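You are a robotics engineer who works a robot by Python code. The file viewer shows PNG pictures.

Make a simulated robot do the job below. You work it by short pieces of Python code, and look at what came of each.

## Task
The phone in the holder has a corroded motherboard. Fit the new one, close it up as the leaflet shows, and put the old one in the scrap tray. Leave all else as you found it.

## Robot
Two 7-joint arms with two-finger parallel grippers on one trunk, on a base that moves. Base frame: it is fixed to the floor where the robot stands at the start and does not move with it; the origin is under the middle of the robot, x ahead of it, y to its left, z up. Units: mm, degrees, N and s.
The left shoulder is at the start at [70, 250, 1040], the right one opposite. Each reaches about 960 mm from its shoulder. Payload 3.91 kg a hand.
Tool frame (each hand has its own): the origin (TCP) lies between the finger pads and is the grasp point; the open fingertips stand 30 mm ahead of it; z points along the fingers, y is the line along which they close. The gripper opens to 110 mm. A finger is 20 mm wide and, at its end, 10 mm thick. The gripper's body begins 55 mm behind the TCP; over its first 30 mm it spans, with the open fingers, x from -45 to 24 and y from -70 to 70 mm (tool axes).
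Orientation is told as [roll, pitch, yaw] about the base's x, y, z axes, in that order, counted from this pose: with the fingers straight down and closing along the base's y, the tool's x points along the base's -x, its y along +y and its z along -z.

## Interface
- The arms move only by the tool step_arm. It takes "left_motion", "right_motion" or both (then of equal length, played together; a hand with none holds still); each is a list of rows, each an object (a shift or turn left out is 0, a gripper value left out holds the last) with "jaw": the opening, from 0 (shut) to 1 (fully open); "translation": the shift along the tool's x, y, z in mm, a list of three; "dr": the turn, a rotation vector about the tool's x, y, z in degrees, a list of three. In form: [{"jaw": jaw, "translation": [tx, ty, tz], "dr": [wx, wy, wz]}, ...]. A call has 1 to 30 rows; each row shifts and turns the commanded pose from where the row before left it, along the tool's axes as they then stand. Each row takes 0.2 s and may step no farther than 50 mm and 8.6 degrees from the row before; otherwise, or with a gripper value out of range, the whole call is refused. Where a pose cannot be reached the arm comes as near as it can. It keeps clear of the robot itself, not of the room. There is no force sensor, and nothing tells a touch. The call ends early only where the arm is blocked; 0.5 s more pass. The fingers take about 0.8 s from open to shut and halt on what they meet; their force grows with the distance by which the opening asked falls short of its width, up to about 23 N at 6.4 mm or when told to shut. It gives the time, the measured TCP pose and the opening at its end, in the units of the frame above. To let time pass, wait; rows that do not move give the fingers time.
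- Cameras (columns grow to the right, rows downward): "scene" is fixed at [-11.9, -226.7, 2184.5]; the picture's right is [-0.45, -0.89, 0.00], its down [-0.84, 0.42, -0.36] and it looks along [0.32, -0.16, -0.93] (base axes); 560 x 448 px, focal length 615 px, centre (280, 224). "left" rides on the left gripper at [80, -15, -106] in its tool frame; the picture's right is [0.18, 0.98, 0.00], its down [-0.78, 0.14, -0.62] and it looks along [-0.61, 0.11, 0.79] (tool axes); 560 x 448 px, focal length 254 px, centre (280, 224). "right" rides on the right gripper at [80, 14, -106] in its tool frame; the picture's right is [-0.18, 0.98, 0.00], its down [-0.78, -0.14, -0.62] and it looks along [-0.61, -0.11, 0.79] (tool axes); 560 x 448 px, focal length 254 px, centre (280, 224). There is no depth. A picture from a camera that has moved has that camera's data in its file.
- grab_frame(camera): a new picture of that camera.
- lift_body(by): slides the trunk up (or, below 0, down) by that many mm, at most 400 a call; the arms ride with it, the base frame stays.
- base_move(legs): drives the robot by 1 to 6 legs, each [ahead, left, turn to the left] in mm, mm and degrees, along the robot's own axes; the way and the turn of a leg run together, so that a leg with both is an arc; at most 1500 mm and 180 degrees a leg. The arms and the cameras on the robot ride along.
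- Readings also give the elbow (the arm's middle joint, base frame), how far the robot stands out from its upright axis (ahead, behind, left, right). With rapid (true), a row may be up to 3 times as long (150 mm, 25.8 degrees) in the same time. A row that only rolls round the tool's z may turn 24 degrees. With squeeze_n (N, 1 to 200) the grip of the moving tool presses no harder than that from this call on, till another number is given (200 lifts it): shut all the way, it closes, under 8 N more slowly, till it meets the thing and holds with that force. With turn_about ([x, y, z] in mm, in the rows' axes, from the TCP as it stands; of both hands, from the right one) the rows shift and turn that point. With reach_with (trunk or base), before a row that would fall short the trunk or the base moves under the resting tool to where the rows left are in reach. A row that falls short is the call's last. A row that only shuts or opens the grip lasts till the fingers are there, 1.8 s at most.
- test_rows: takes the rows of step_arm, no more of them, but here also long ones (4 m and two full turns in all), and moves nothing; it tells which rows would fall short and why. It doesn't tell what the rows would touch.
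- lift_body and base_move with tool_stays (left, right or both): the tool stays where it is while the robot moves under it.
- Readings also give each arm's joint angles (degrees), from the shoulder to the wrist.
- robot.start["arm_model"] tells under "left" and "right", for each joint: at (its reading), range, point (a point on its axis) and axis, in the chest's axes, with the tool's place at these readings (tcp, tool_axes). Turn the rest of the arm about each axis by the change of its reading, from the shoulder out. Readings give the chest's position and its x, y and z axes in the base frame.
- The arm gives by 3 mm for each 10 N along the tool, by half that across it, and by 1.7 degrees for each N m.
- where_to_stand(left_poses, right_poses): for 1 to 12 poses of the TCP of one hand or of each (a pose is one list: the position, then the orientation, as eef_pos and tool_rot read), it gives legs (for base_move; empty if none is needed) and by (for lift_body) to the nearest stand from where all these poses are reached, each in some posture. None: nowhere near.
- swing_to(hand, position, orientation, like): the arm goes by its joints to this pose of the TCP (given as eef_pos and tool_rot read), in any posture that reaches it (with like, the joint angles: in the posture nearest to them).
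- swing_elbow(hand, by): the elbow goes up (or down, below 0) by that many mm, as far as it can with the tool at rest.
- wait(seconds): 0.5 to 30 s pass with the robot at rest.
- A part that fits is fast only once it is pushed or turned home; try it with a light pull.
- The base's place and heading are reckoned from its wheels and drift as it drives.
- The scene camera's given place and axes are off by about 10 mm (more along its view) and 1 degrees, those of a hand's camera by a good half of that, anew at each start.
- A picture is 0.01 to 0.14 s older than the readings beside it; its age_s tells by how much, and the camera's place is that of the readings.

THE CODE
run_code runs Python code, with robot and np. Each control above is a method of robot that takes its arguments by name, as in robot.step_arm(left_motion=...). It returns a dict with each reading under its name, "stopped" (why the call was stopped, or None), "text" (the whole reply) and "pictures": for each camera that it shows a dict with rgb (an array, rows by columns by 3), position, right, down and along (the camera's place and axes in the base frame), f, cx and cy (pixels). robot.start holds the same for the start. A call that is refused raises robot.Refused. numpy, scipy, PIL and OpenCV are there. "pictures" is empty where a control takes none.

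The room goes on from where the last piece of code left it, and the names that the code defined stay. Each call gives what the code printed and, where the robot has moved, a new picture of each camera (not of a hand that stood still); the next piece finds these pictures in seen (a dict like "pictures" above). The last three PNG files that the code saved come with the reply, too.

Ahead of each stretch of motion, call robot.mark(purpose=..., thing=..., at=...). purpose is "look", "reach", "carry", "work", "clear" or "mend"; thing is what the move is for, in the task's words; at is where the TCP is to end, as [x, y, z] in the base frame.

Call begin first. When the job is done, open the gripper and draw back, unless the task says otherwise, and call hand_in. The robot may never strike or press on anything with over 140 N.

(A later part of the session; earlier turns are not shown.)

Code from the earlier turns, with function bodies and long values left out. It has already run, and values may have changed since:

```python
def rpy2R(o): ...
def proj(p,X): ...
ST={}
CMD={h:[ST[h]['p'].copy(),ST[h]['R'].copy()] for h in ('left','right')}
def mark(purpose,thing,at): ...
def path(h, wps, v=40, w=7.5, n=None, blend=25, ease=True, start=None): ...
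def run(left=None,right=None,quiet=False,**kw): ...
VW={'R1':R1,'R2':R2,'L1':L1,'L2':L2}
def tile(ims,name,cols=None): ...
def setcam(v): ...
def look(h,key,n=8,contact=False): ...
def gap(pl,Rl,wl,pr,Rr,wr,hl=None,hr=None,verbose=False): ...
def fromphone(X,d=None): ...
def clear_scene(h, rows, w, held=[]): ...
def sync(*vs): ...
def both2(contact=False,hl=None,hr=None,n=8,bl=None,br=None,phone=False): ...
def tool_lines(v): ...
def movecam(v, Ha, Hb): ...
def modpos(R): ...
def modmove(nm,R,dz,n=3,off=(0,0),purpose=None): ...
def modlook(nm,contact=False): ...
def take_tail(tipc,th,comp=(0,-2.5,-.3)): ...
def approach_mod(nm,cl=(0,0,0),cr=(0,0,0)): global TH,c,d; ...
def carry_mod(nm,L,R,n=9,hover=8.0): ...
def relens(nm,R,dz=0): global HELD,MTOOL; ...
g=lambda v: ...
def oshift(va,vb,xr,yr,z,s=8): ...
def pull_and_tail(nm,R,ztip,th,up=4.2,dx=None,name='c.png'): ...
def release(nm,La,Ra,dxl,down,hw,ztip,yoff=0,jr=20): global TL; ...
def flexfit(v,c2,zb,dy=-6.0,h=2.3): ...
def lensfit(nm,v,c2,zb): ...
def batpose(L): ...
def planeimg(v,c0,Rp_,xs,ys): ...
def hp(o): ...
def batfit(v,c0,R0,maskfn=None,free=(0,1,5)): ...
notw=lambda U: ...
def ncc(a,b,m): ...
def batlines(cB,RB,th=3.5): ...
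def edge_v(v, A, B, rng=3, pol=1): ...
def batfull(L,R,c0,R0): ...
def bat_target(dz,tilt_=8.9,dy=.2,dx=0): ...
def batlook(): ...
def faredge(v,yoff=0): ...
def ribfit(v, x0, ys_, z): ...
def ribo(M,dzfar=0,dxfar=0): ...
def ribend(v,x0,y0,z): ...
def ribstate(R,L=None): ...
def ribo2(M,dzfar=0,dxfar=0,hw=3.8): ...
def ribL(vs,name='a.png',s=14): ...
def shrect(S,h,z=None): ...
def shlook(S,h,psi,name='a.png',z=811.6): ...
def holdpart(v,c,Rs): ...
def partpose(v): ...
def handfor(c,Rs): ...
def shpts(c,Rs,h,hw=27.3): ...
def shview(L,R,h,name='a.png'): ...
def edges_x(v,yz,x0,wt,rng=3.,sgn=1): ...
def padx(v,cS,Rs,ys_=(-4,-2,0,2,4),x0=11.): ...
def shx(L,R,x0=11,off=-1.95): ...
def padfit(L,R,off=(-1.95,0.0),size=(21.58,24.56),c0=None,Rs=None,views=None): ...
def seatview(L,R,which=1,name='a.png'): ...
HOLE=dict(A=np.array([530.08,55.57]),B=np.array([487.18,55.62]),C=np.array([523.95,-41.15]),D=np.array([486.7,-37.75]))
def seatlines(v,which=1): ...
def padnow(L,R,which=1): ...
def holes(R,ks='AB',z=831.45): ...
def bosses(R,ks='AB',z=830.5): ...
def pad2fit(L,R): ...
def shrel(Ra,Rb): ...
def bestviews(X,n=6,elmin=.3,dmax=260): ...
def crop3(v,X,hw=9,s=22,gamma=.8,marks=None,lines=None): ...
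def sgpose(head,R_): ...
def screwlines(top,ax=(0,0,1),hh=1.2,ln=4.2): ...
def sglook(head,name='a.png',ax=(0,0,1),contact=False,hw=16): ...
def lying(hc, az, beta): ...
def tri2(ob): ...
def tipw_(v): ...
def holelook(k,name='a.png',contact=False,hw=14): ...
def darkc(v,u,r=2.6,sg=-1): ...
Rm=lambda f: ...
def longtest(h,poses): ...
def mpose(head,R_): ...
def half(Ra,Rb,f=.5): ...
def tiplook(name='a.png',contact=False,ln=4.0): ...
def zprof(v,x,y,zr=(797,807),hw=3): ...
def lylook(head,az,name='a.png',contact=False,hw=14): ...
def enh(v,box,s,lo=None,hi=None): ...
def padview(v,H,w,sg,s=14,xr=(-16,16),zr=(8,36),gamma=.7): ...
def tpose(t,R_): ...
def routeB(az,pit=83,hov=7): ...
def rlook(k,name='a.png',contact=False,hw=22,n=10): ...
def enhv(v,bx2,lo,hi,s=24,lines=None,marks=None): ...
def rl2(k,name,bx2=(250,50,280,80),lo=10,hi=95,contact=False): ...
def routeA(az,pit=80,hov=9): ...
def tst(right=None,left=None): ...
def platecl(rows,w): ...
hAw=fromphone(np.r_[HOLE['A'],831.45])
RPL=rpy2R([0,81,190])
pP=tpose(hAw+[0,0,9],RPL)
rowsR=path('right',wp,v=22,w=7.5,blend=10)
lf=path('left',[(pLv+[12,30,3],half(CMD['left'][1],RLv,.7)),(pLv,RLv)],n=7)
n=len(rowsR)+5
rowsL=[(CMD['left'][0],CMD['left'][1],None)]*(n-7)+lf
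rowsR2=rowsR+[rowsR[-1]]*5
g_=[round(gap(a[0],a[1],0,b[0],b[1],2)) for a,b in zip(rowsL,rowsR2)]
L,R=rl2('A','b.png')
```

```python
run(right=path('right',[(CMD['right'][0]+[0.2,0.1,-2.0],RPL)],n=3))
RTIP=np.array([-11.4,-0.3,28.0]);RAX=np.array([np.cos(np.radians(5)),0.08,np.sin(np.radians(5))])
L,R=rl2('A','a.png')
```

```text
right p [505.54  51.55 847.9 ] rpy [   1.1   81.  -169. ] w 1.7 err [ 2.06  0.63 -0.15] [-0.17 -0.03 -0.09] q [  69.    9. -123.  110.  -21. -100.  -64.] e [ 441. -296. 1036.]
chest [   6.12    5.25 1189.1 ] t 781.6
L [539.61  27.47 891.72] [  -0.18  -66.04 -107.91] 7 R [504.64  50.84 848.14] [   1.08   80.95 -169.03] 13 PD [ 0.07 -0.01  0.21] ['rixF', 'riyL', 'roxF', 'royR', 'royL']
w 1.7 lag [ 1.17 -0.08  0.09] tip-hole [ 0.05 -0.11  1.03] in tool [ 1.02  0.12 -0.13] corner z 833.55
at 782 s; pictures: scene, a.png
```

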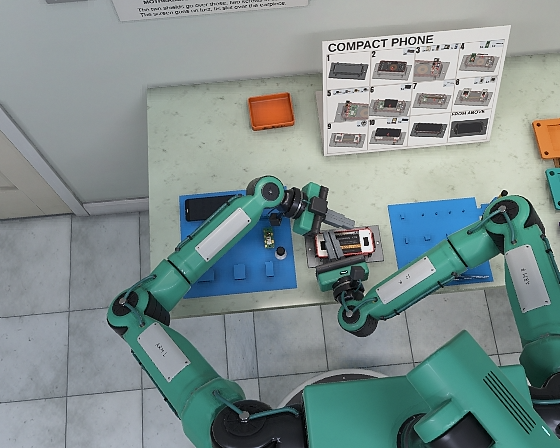

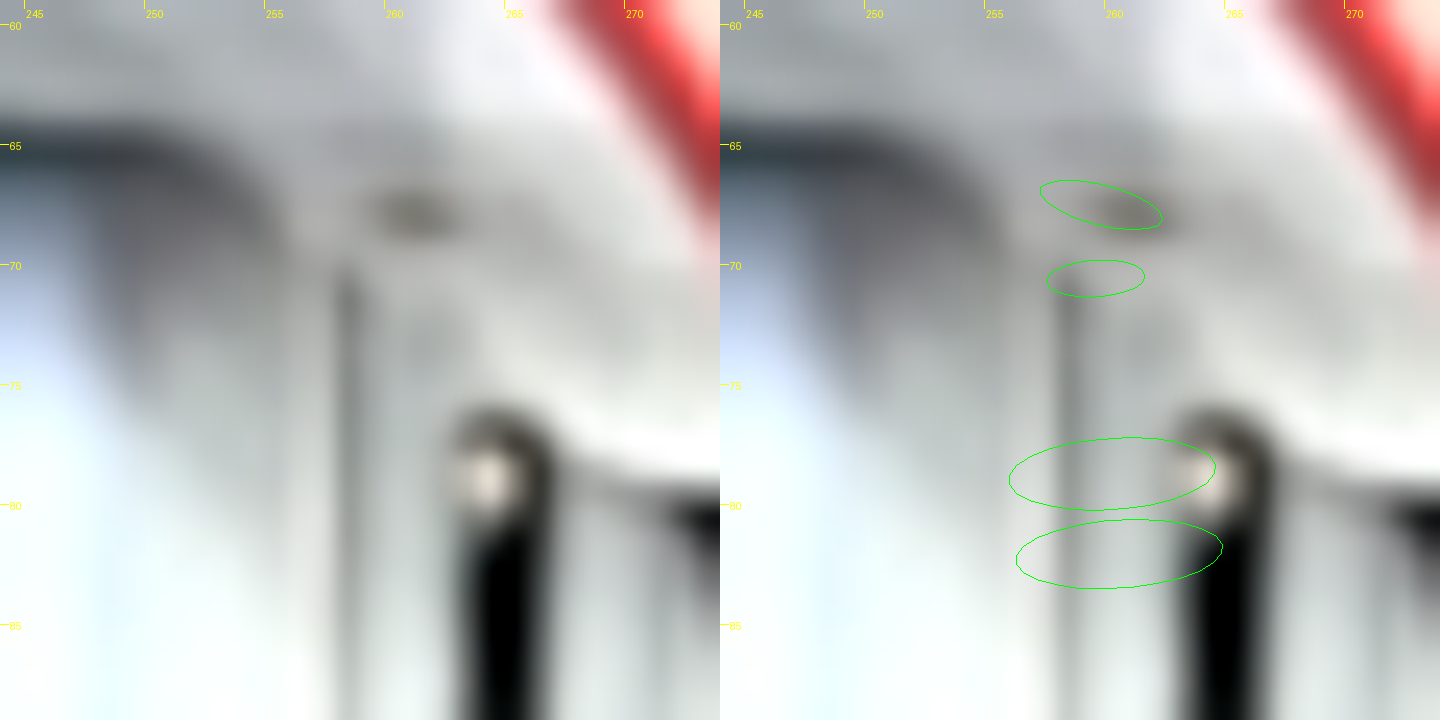

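```python
run(right=path('right',[(CMD['right'][0]+[-0.2,0.05,-1.0],RPL)],n=2))
RTIP=np.array([-11.6,-0.3,28.3]);RAX=np.array([1,0.08,0])
L,R=rl2('A','b.png')
```

```text
right p [503.34  51.13 846.  ] rpy [   1.1   81.  -169. ] w 1.7 err [ 0.07  0.16 -1.05] [-0.17 -0.03 -0.09] q [  69.    9. -123.  110.  -21. -100.  -64.] e [ 437. -292. 1036.]
chest [   6.08    5.35 1189.1 ] t 782.2
L [539.28  28.09 891.98] [  -0.15  -66.01 -107.9 ] 6 R [504.43  50.51 847.28] [   1.11   80.96 -169.02] 15 PD [ 0.09 -0.02  0.21] ['riyL', 'roxF', 'royR', 'royL']
w 1.7 lag [ 1.16 -0.46  0.22] tip-hole [ 0.09 -0.39 -0.07] in tool [-0.07  0.4   0.03] corner z 832.69
at 782 s; pictures: scene, b.png
```

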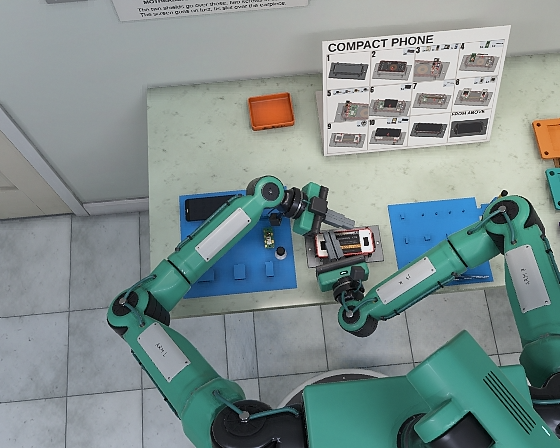

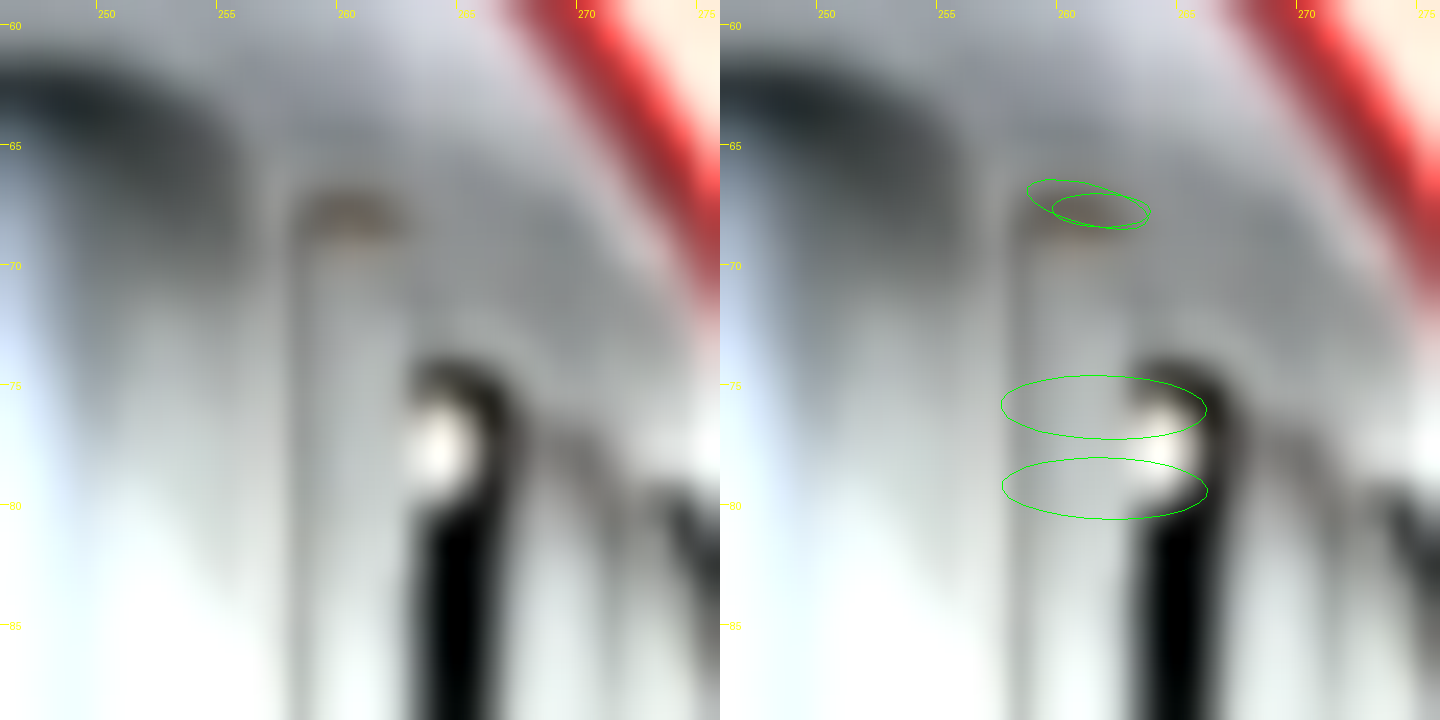

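```python
run(right=path('right',[(CMD['right'][0]+[-0.05,0.6,0.1],RPL)],n=2))
L,R=rl2('A','a.png')
```

```text
right p [503.04  52.73 847.2 ] rpy [   1.1   81.  -169. ] w 1.7 err [-0.18  1.16  0.05] [-0.17 -0.03 -0.09] q [  69.    9. -123.  110.  -21. -100.  -64.] e [ 439. -295. 1035.]
chest [   6.08    5.35 1189.2 ] t 782.7
L [539.31  28.12 891.99] [  -0.15  -66.01 -107.9 ] 6 R [504.35  50.87 847.04] [   1.15   80.97 -168.96] 15 PD [0.09 0.01 0.2 ] ['riyL', 'roxF', 'royR', 'royL']
w 1.7 lag [ 1.12 -0.7  -0.11] tip-hole [ 0.   -0.05 -0.31] in tool [-0.31  0.05  0.04] corner z 832.46
at 783 s; pictures: scene, a.png
```

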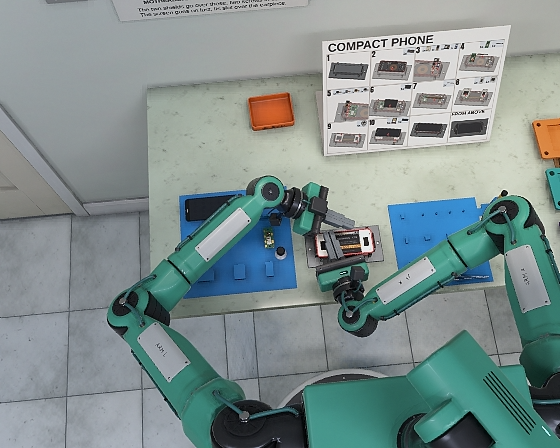

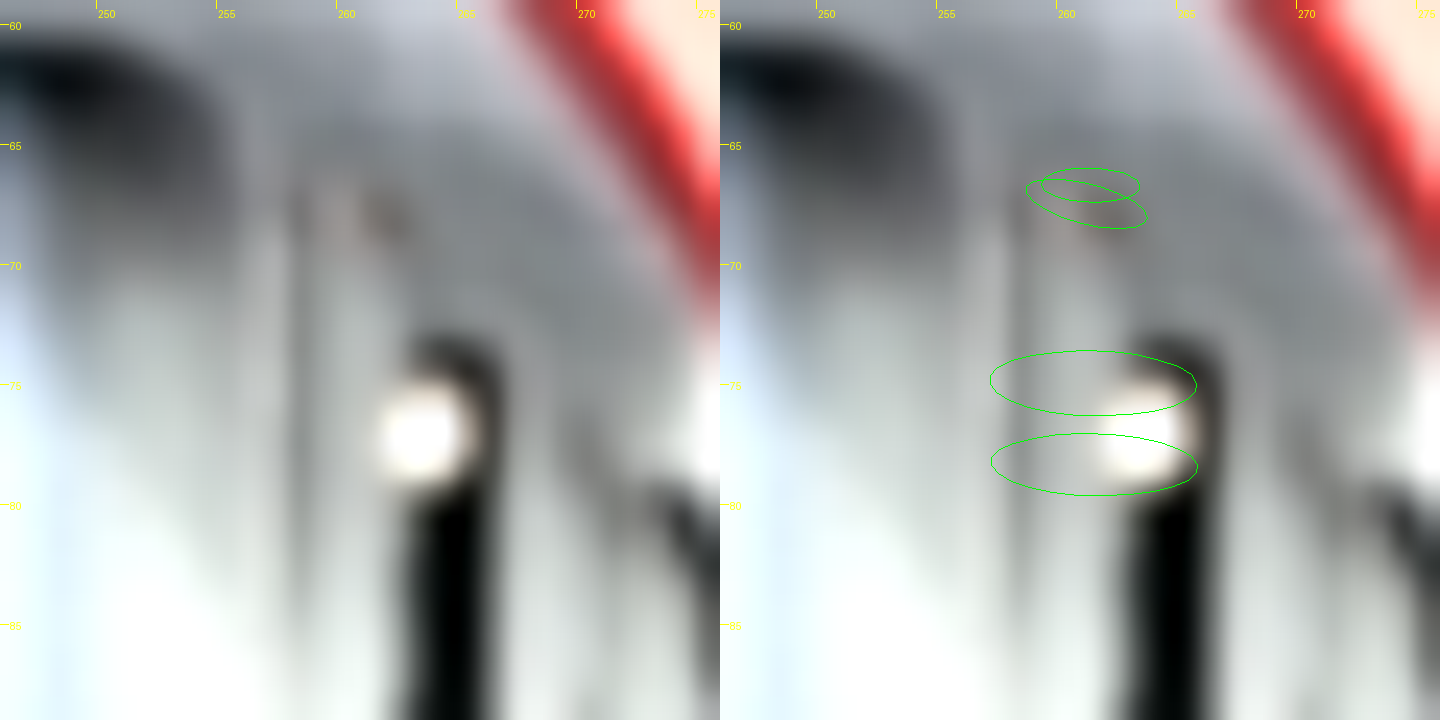

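```python
run(right=path('right',[(CMD['right'][0]+[0.1,0.1,-0.7],RPL)],n=2))
L,R=rl2('A','b.png')
```

```text
right p [503.04  52.73 847.1 ] rpy [   1.1   81.  -169. ] w 1.7 err [-0.28  1.06  0.65] [-0.17 -0.03 -0.09] q [  69.    9. -123.  110.  -21. -100.  -64.] e [ 439. -295. 1035.]
chest [   6.08    5.35 1189.2 ] t 783.2
L [539.59  27.54 891.74] [  -0.16  -66.03 -107.93] 7 R [504.3   51.12 847.01] [   1.14   80.96 -168.99] 14 PD [0.06 0.01 0.19] ['rixF', 'riyL', 'roxF', 'royR', 'royL']
w 1.7 lag [ 0.98 -0.55  0.55] tip-hole [-0.02  0.2  -0.35] in tool [-0.34 -0.2   0.07] corner z 832.42
at 783 s; pictures: scene, b.png
```

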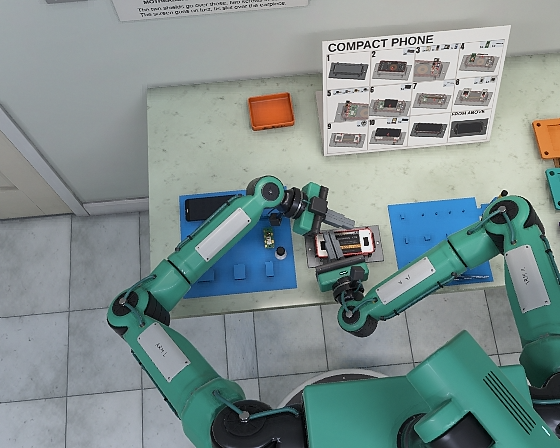

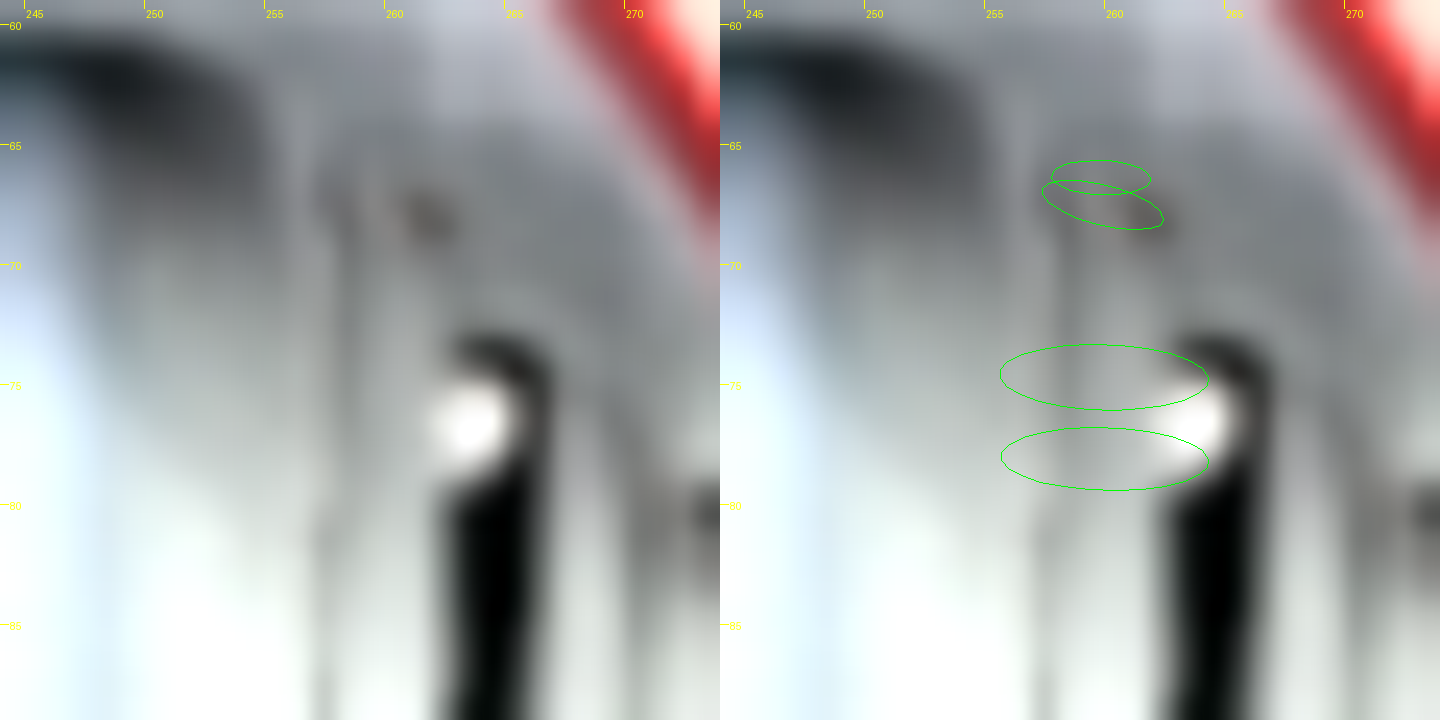

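```python
L2=look('left','Ltmp',48);L2['H']=L['H'];setcam(L2)
ks=[k for k,v in VW.items() if v['cam']=='left' and k!='Ltmp'][-4:]
bx2=(254,62,270,82)
ims=[]
for v in [VW[k] for k in ks[:3]]+[L2]:
    a=v['rgbf'][62:82,254:270];ims.append(enhv(v,bx2,np.percentile(a,12),np.percentile(a,96),s=28))
tile(ims,'c.png')
```

```text
at 783 s; pictures: c.png
```

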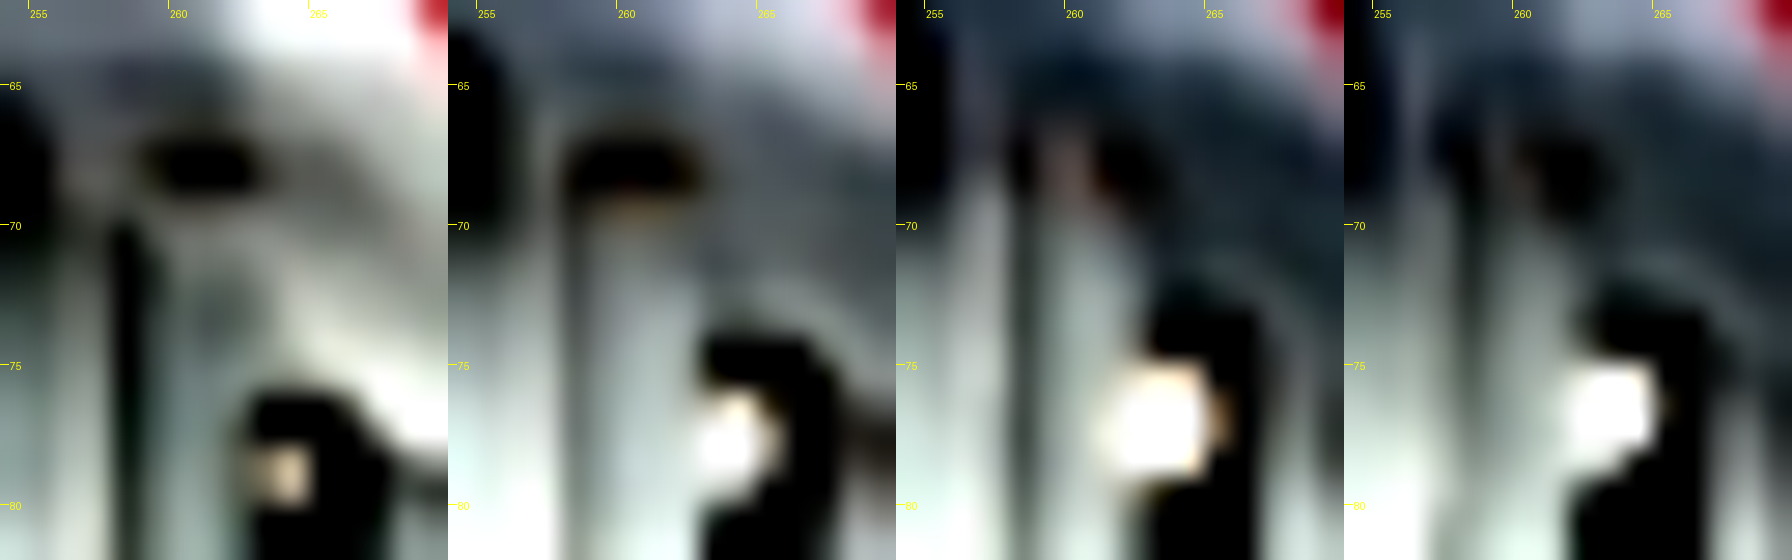

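```python
mark('mend','screw A',CMD['right'][0]+[-1,0,0])
run(right=path('right',[(CMD['right'][0]+[-1.0,-0.25,0.0],RPL)],n=3))
def rl3(name,n=40):
    L,R=both2(n=n);H=R['H'];h_=fromphone(np.r_[HOLE['A'],831.45]);hd=H[0]+H[1]@[-8.1,0,28.3]
    print('w',ST['right']['w'],'lag',H[0]-CMD['right'][0],'head-hole',hd-h_,'corner z',(H[0]+H[1]@[-10,0,30])[2].round(2))
    ks=[k for k,v in VW.items() if v['cam']=='left' and k!='Ltmp'][-3:];ims=[]
    for v in [VW[k] for k in ks]:
        a=v['rgbf'][62:84,252:270];ims.append(enhv(v,(252,62,270,84),np.percentile(a,3),np.percentile(a,97),s=28))
    tile(ims,name);return L,R
L,R=rl3('a.png')
```

```text
right p [502.54  52.64 846.8 ] rpy [   1.    81.1 -169.1] w 1.7 err [0.22 1.22 0.35] [-0.13 -0.13 -0.09] q [  69.    9. -123.  110.  -21. -100.  -64.] e [ 439. -292. 1034.]
chest [   6.21    5.29 1189.2 ] t 783.9
L [539.61  27.55 891.74] [  -0.16  -66.03 -107.93] 7 R [503.79  50.99 846.75] [   1.05   81.05 -169.08] 15 PD [0.05 0.01 0.19] ['rixF', 'riyL', 'roxF', 'royR', 'royL']
w 1.7 lag [ 1.46 -0.42  0.3 ] head-hole [ 0.08 -0.11  2.9 ] corner z 832.21
at 784 s; pictures: scene, a.png
```

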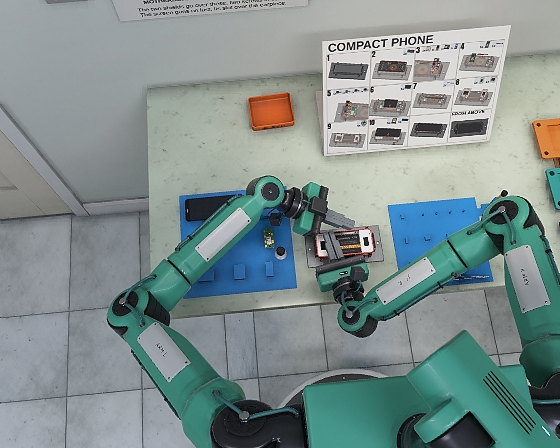

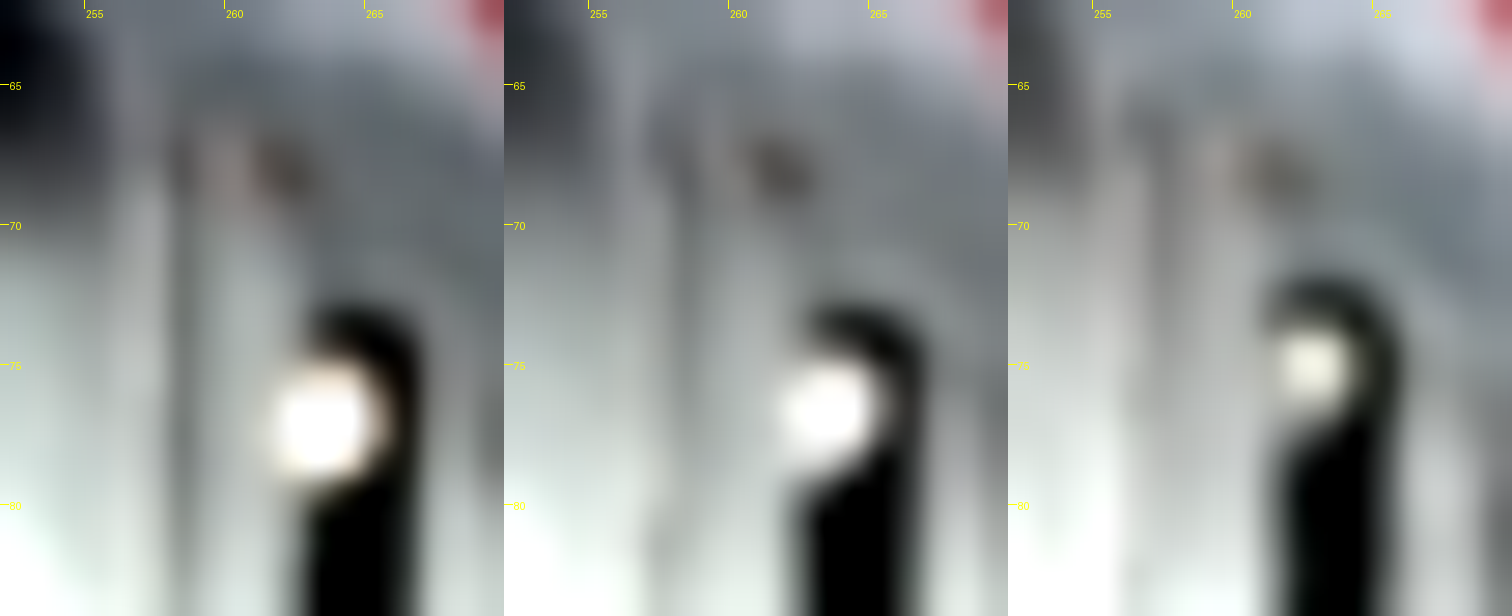

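```python
def leftview(target,az,dist,dz,pit=-66):
    R_=rpy2R([0,pit,az-180]);c_=np.asarray(target,float)+[dist*np.cos(np.radians(az)),dist*np.sin(np.radians(az)),dz]
    return c_-R_@[80,-15,-106],R_
for az,dist,dz,pit in ((40,100,26,-66),(35,90,24,-70),(35,80,22,-72),(30,90,24,-72),(40,80,22,-74)):
    p_,R_=leftview(hAw,az,dist,dz,pit);rows=path('left',[(p_,R_)],v=20,w=7.5)
    print(az,dist,len(rows),min(round(gap(a[0],a[1],0,CMD['right'][0],CMD['right'][1],2)) for a in rows),clear_scene('left',rows[-1:],0),tst(left=rows)[:80])
```

```text
40 100 6 12 [(33, 30)] every row is in reach
35 90 6 17 [(41, 28)] every row is in reach
35 80 6 15 [(44, 27)] every row is in reach
30 90 7 19 [(46, 29)] every row is in reach
40 80 6 21 [(50, 27)] every row is in reach
at 784 s; pictures: scene
```

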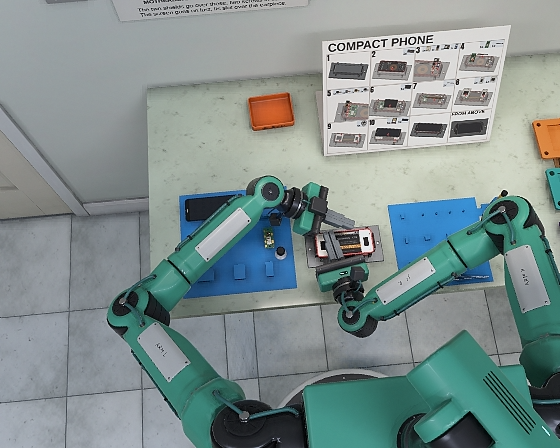

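```python
p_,R_=leftview(hAw,38,78,20,-74);rows=path('left',[(p_,R_)],v=16,w=6)
print(min(round(gap(a[0],a[1],0,CMD['right'][0],CMD['right'][1],2)) for a in rows))
mark('look','screw A',p_)
run(left=rows)
def rl4(name,n=32):
    L,R=both2(n=n);H=R['H'];h_=fromphone(np.r_[HOLE['A'],831.45]);hd=H[0]+H[1]@[-8.1,0,28.3]
    print('w',ST['right']['w'],'lag',H[0]-CMD['right'][0],'head-hole',hd-h_,'corner z',(H[0]+H[1]@[-10,0,30])[2].round(2))
    u=proj(L,h_);b=(int(u[0])-16,int(u[1])-9,int(u[0])+16,int(u[1])+25);a=L['rgbf'][b[1]:b[3],b[0]:b[2]]
    tt=np.linspace(0,2*np.pi,20);ring=h_+np.c_[np.cos(tt),np.sin(tt),0*tt]*.9
    lo,hi=np.percentile(a,2),np.percentile(a,97)
    tile([enhv(L,b,lo,hi,s=22),enhv(L,b,lo,hi,s=22,lines=[ring,[h_,h_+[0,0,5]]],marks=[hd])],name);return L,R
L,R=rl4('b.png')
```

```text
17
left p [503.87  15.86 899.  ] rpy [   0.9  -74.  -142.5] w 0.0 err [ 0.71  0.31 -0.13] [-0.2  -0.15  0.37] q [ 54.  22. -68.  76. 130. -94. -93.] e [381. 390. 978.]
chest [   6.69    5.16 1189.5 ] t 785.8
L [503.33  15.16 899.33] [   0.63  -73.94 -142.45] 3 R [503.71  50.86 846.69] [   0.71   81.16 -169.36] 17 PD [ 0.1  -0.04  0.19] ['roxF', 'royR', 'royL']
w 1.7 lag [ 1.39 -0.56  0.24] head-hole [-0.02 -0.16  2.89] corner z 832.2
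at 786 s; pictures: scene, left, b.png
```

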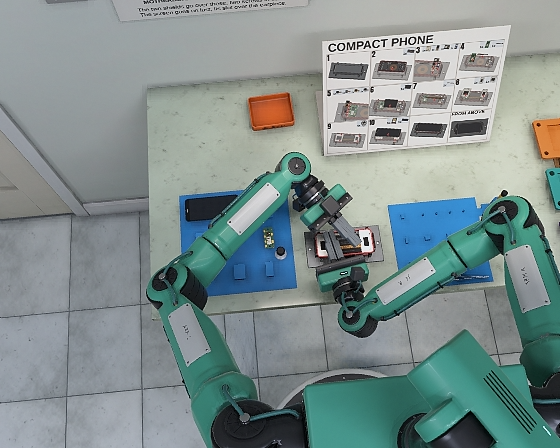

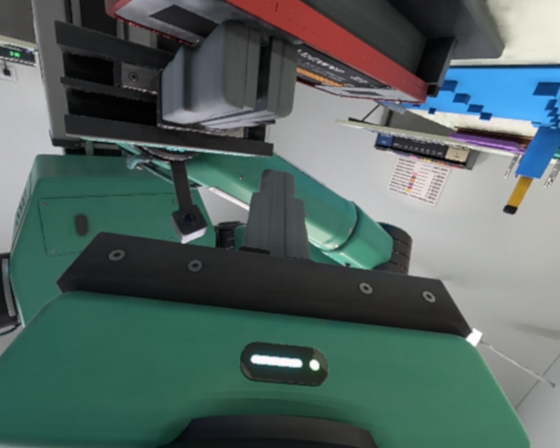

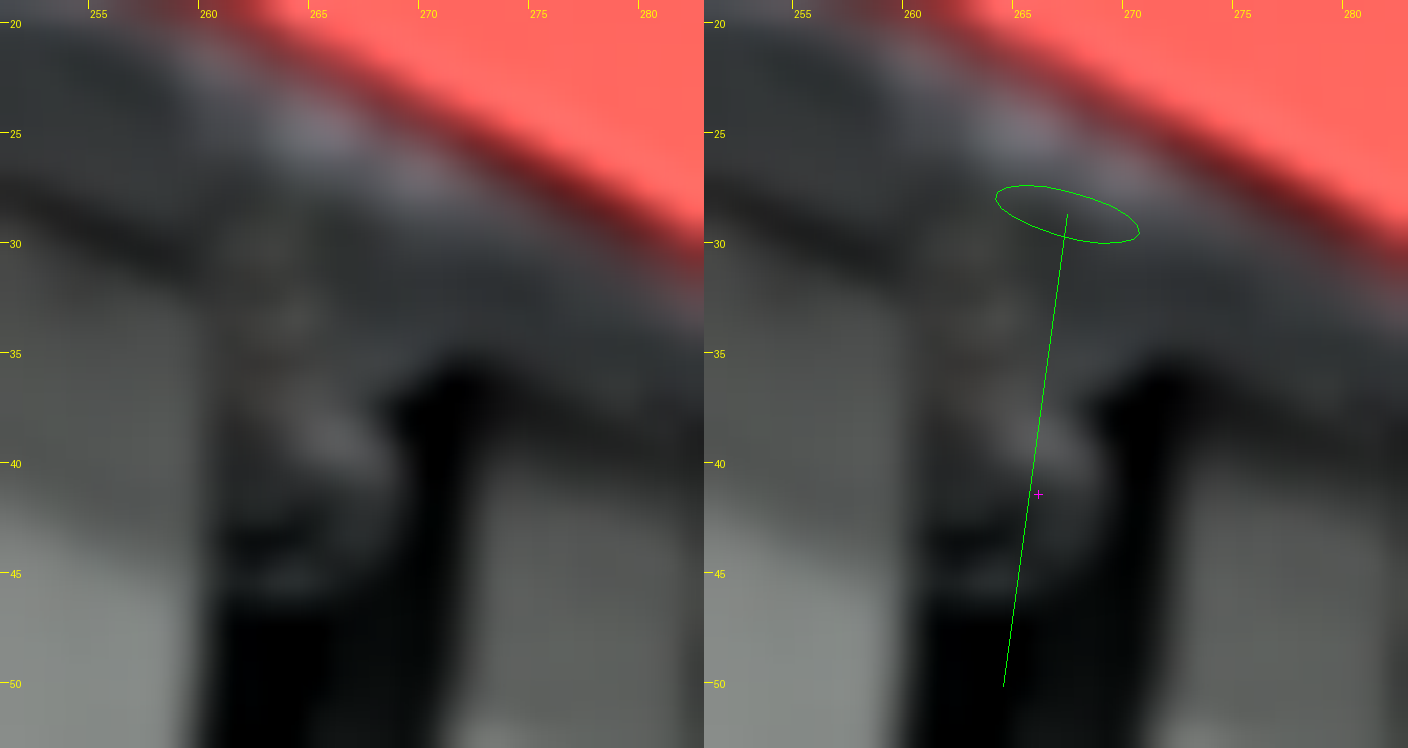

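```python
sync(L)
RTIP=np.array([-11.3,-0.1,27.6])
RPL2=rpy2R([0,84,190]);tc=CMD['right'][0]+RPL@RTIP
H=R['H'];t=H[0]+H[1]@RTIP;print('tip-hole now',t-hAw)
tn=tc+np.array([1.1,0.3,1.8])
mark('mend','screw A',tpose(tn,RPL2))
run(right=path('right',[(tpose(tc+[0.2,0,1.4],RPL),RPL),(tpose(tn,RPL2),RPL2)],v=1,w=2,blend=.3,n=4));RPL=RPL2
L,R=rl4('a.png');H=R['H'];print(H[0]+H[1]@RTIP-hAw)
```

```text
tip-hole now [-1.28 -0.32 -0.16]
right p [502.61  50.53 846.8 ] rpy [   0.6   84.  -169.4] w 1.7 err [-0.05 -1.06 -0.1 ] [-0.06 -0.01  0.  ] q [  66.   10. -121.  109.  -26. -100.  -66.] e [ 430. -300. 1019.]
chest [   6.6     5.12 1189.  ] t 786.9
L [503.36  14.79 898.94] [   0.41  -73.93 -142.27] 3 R [503.44  50.97 846.93] [   0.56   83.93 -169.51] 16 PD [ 0.04 -0.03  0.19] ['roxF', 'royR', 'royL']
w 1.7 lag [ 0.78 -0.62  0.03] head-hole [0.31 0.06 4.43] corner z 833.81
[-0.85 -0.07  1.32]
at 787 s; pictures: scene, a.png
```

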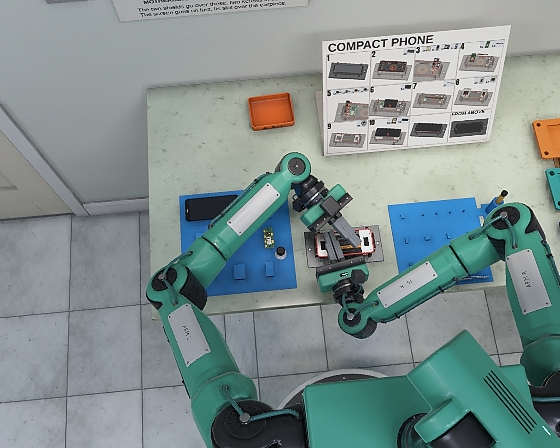

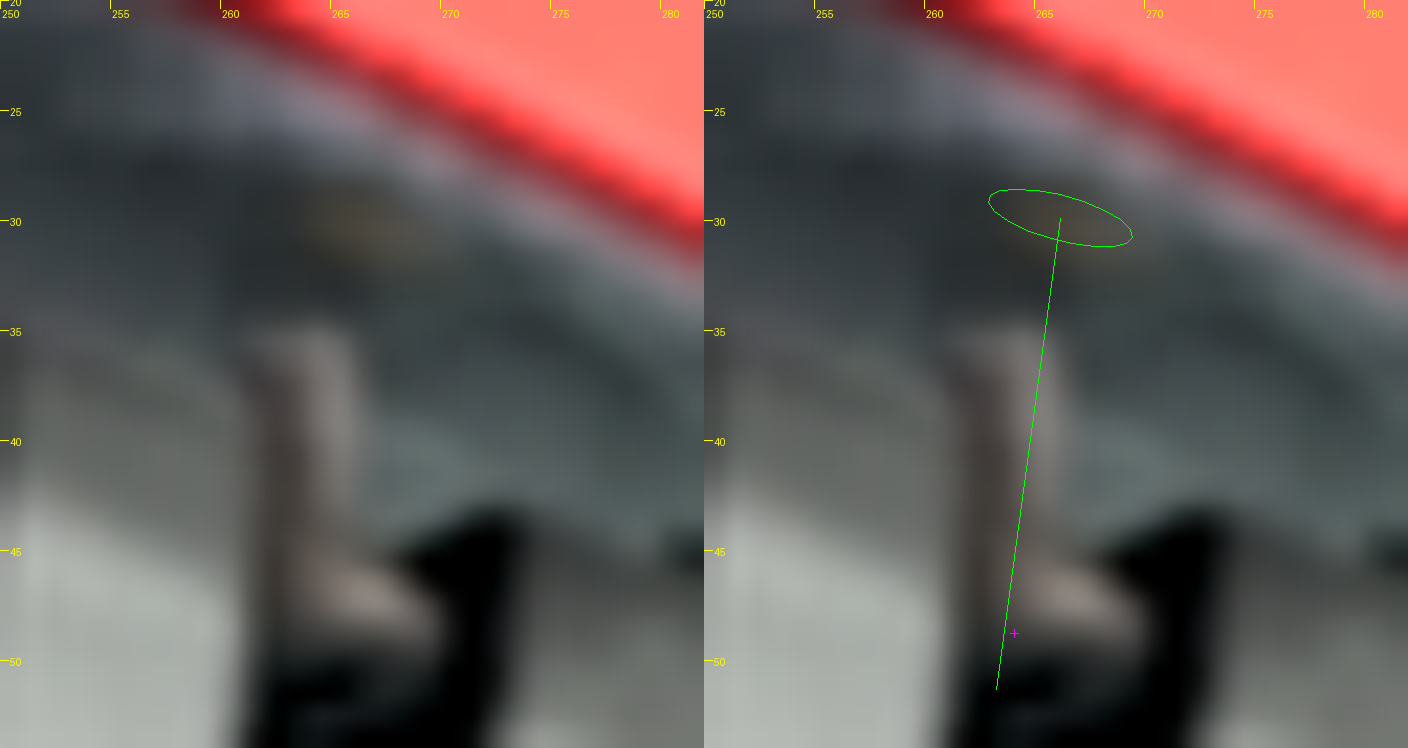

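```python
run(right=path('right',[(CMD['right'][0]+[0.95,0.05,-0.6],RPL)],n=2))
L,R=rl4('b.png');H=R['H'];print(H[0]+H[1]@RTIP-hAw)
```

```text
right p [504.33  51.62 846.9 ] rpy [   0.8   84.1 -169.2] w 1.7 err [ 0.72 -0.02  0.6 ] [-0.06 -0.11  0.  ] q [  66.   10. -121.  109.  -26. -100.  -66.] e [ 430. -298. 1020.]
chest [   6.56    5.21 1189.  ] t 787.5
L [503.35  14.71 899.16] [   0.46  -73.94 -142.3 ] 3 R [504.24  51.13 847.18] [   0.89   83.99 -169.17] 15 PD [ 0.05 -0.03  0.19] ['roxF', 'royR', 'royL']
w 1.7 lag [ 0.63 -0.5   0.89] head-hole [1.12 0.22 4.71] corner z 834.1
[-0.03  0.09  1.61]
at 788 s; pictures: scene, b.png
```

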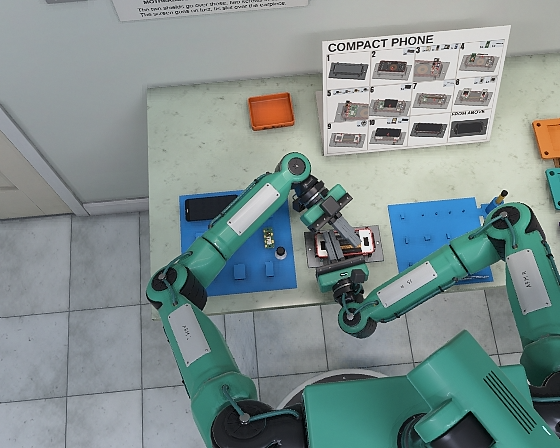

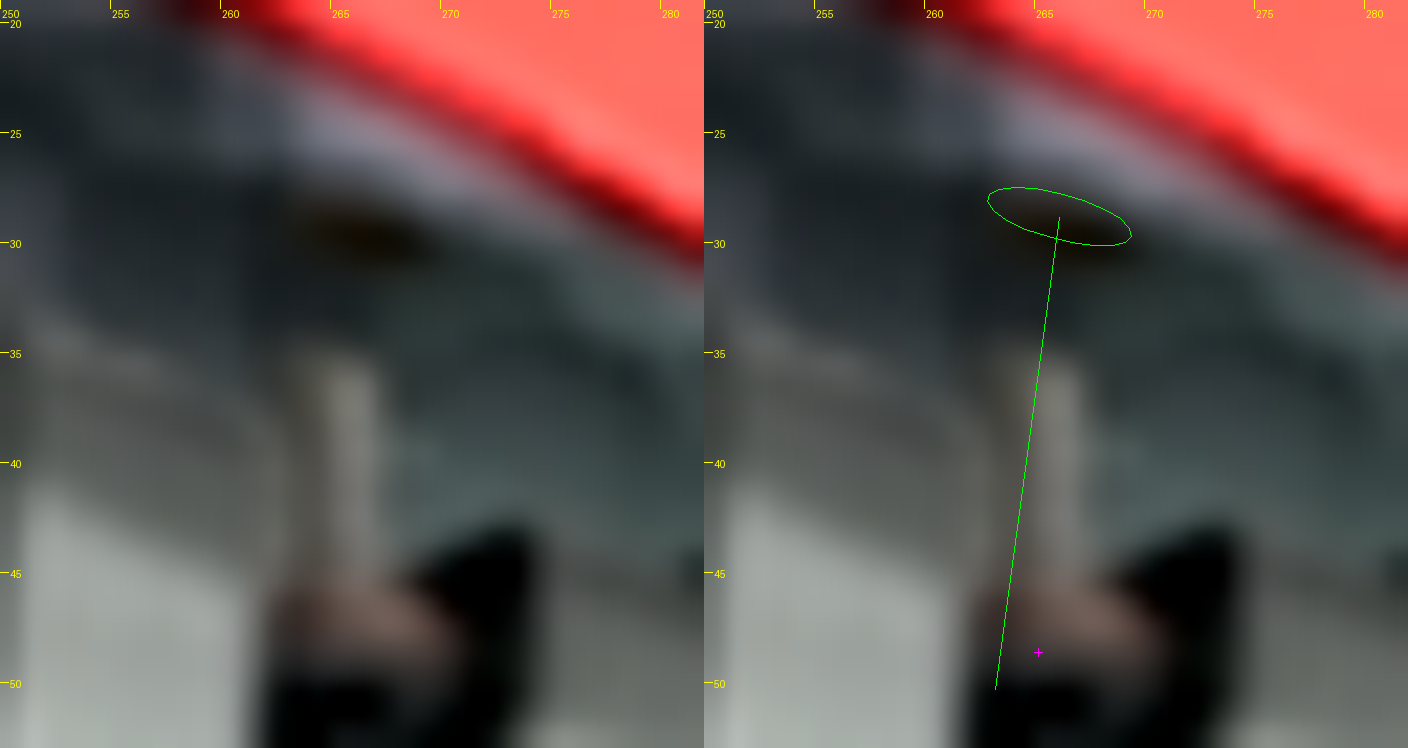

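```python
run(right=path('right',[(CMD['right'][0]+[0.1,-0.15,-1.3],RPL)],n=3))
L,R=rl4('a.png');H=R['H'];print(H[0]+H[1]@RTIP-hAw)
```

```text
right p [504.04  50.97 845.1 ] rpy [   0.8   84.  -169.2] w 2.5 err [ 0.33 -0.51  0.1 ] [-0.08 -0.02  0.  ] q [  66.   10. -121.  108.  -26.  -99.  -66.] e [ 431. -301. 1016.]
chest [   6.28    5.1  1189.  ] t 788.3
L [503.78  15.02 899.24] [   0.47  -73.93 -142.32] 3 R [504.39  51.04 845.58] [   0.96   83.98 -169.11] 15 PD [ 0.3  -0.01  0.18] ['roxF', 'royR', 'royL']
w 2.5 lag [ 0.68 -0.45  0.58] head-hole [1.01 0.1  3.1 ] corner z 832.49
[ 0.11 -0.01 -0.01]
at 788 s; pictures: scene, a.png
```

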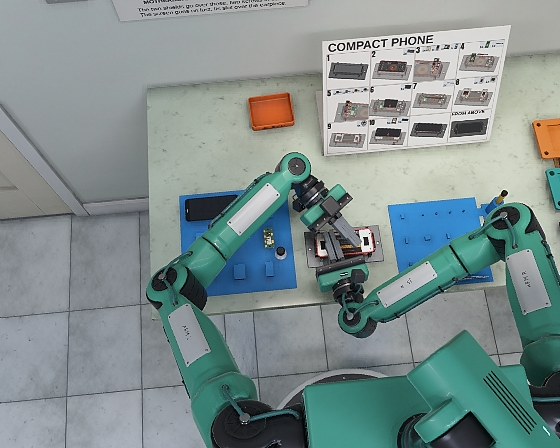

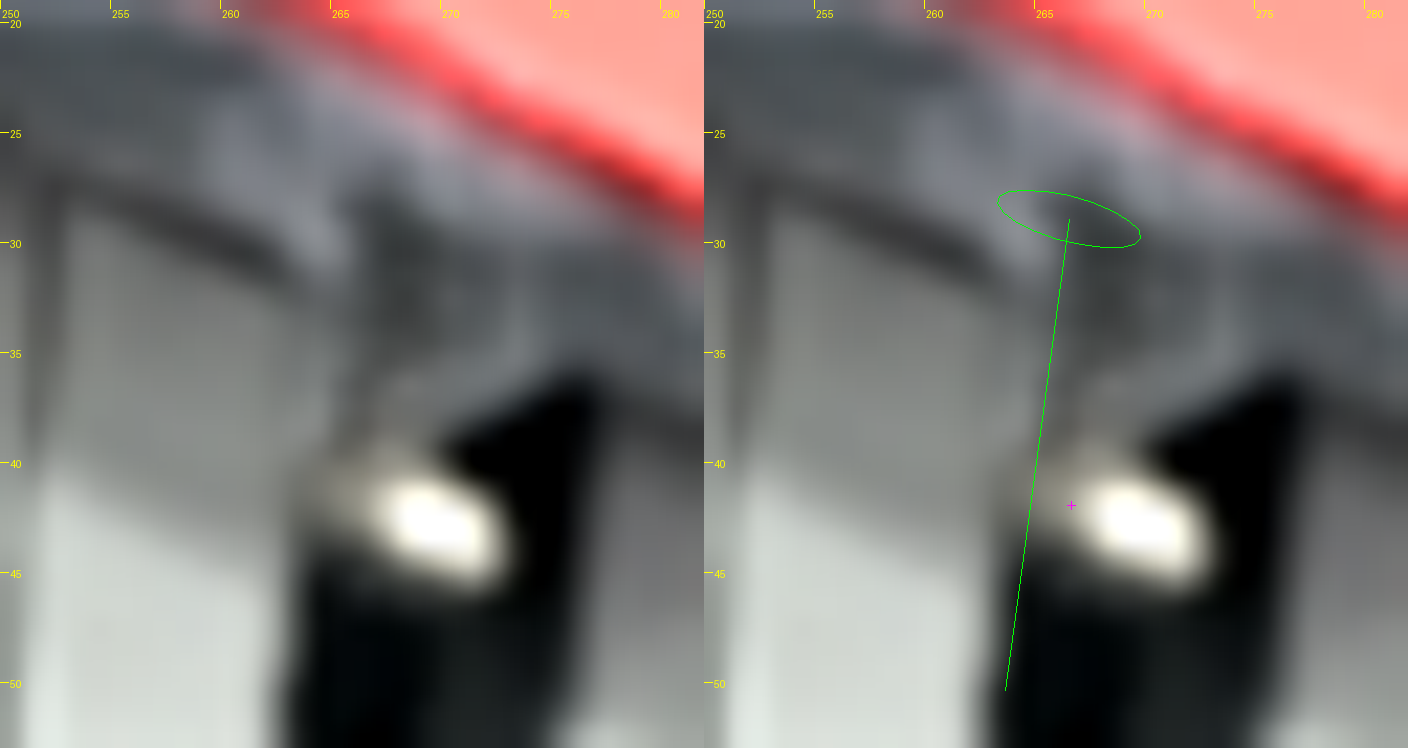

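```python
mark('clear','screw A',CMD['right'][0]+[0,0,12])
run(right=[(CMD['right'][0]+[0,0,0.1],RPL,9),(CMD['right'][0]+[0,0,0.1],RPL,9)])
L,R=rl4('b.png',n=16)
```

```text
right p [504.17  50.91 845.3 ] rpy [   0.8   84.  -169.2] w 8.5 err [ 0.46 -0.57  0.2 ] [-0.08 -0.02  0.  ] q [  66.   10. -121.  109.  -26.  -99.  -66.] e [ 431. -301. 1016.]
chest [   6.56    5.21 1189.  ] t 789.1
L [503.91  14.98 899.21] [   0.48  -73.94 -142.33] 3 R [504.34  51.15 845.65] [   0.99   83.92 -169.09] 16 PD [0.28 0.01 0.14] ['roxF', 'royR']
w 8.5 lag [ 0.63 -0.34  0.55] head-hole [0.94 0.2  3.15] corner z 832.53
at 789 s; pictures: scene, right, b.png
```

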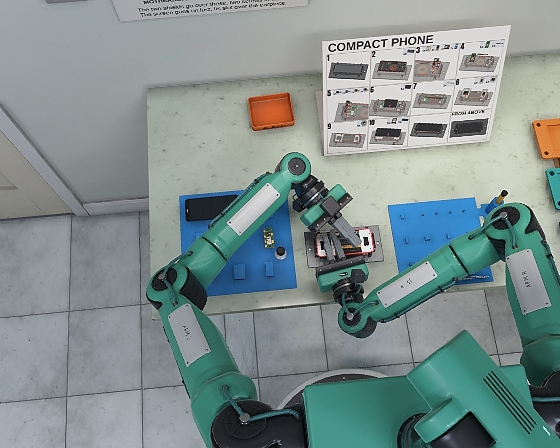

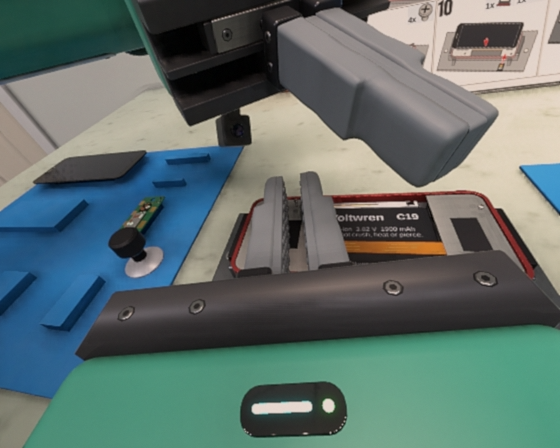

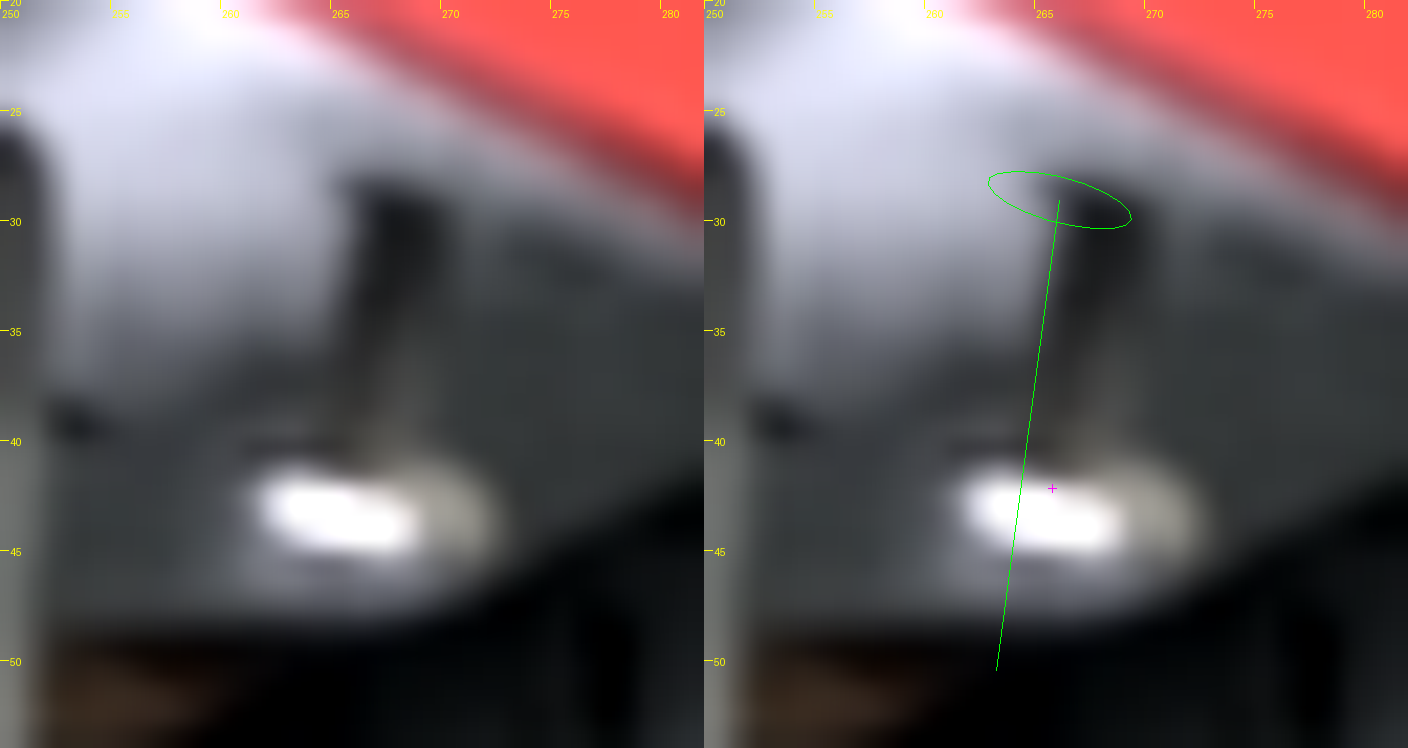

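```python
L,R=both2(n=40);hAw=fromphone(np.r_[HOLE['A'],831.45])
top=hAw+[0,0,4.0]
u=proj(R,top);b=(int(u[0])-10,int(u[1])-10,int(u[0])+10,int(u[1])+14);a=R['rgbf'][b[1]:b[3],b[0]:b[2]];lo,hi=np.percentile(a,2),np.percentile(a,98)
u=proj(L,top);b2=(int(u[0])-14,int(u[1])-24,int(u[0])+14,int(u[1])+10);a=L['rgbf'][b2[1]:b2[3],b2[0]:b2[2]];lo2,hi2=np.percentile(a,2),np.percentile(a,97)
tile([enhv(R,b,lo,hi,s=22),enhv(R,b,lo,hi,s=22,lines=screwlines(top,ln=4.0)),enhv(L,b2,lo2,hi2,s=18,lines=screwlines(top,ln=4.0))],'a.png')
```

```text
L [503.91  14.98 899.21] [   0.48  -73.94 -142.33] 3 R [504.33  51.14 845.65] [   0.98   83.92 -169.09] 16 PD [0.28 0.01 0.14] ['roxF', 'royR']
at 789 s; pictures: a.png
```

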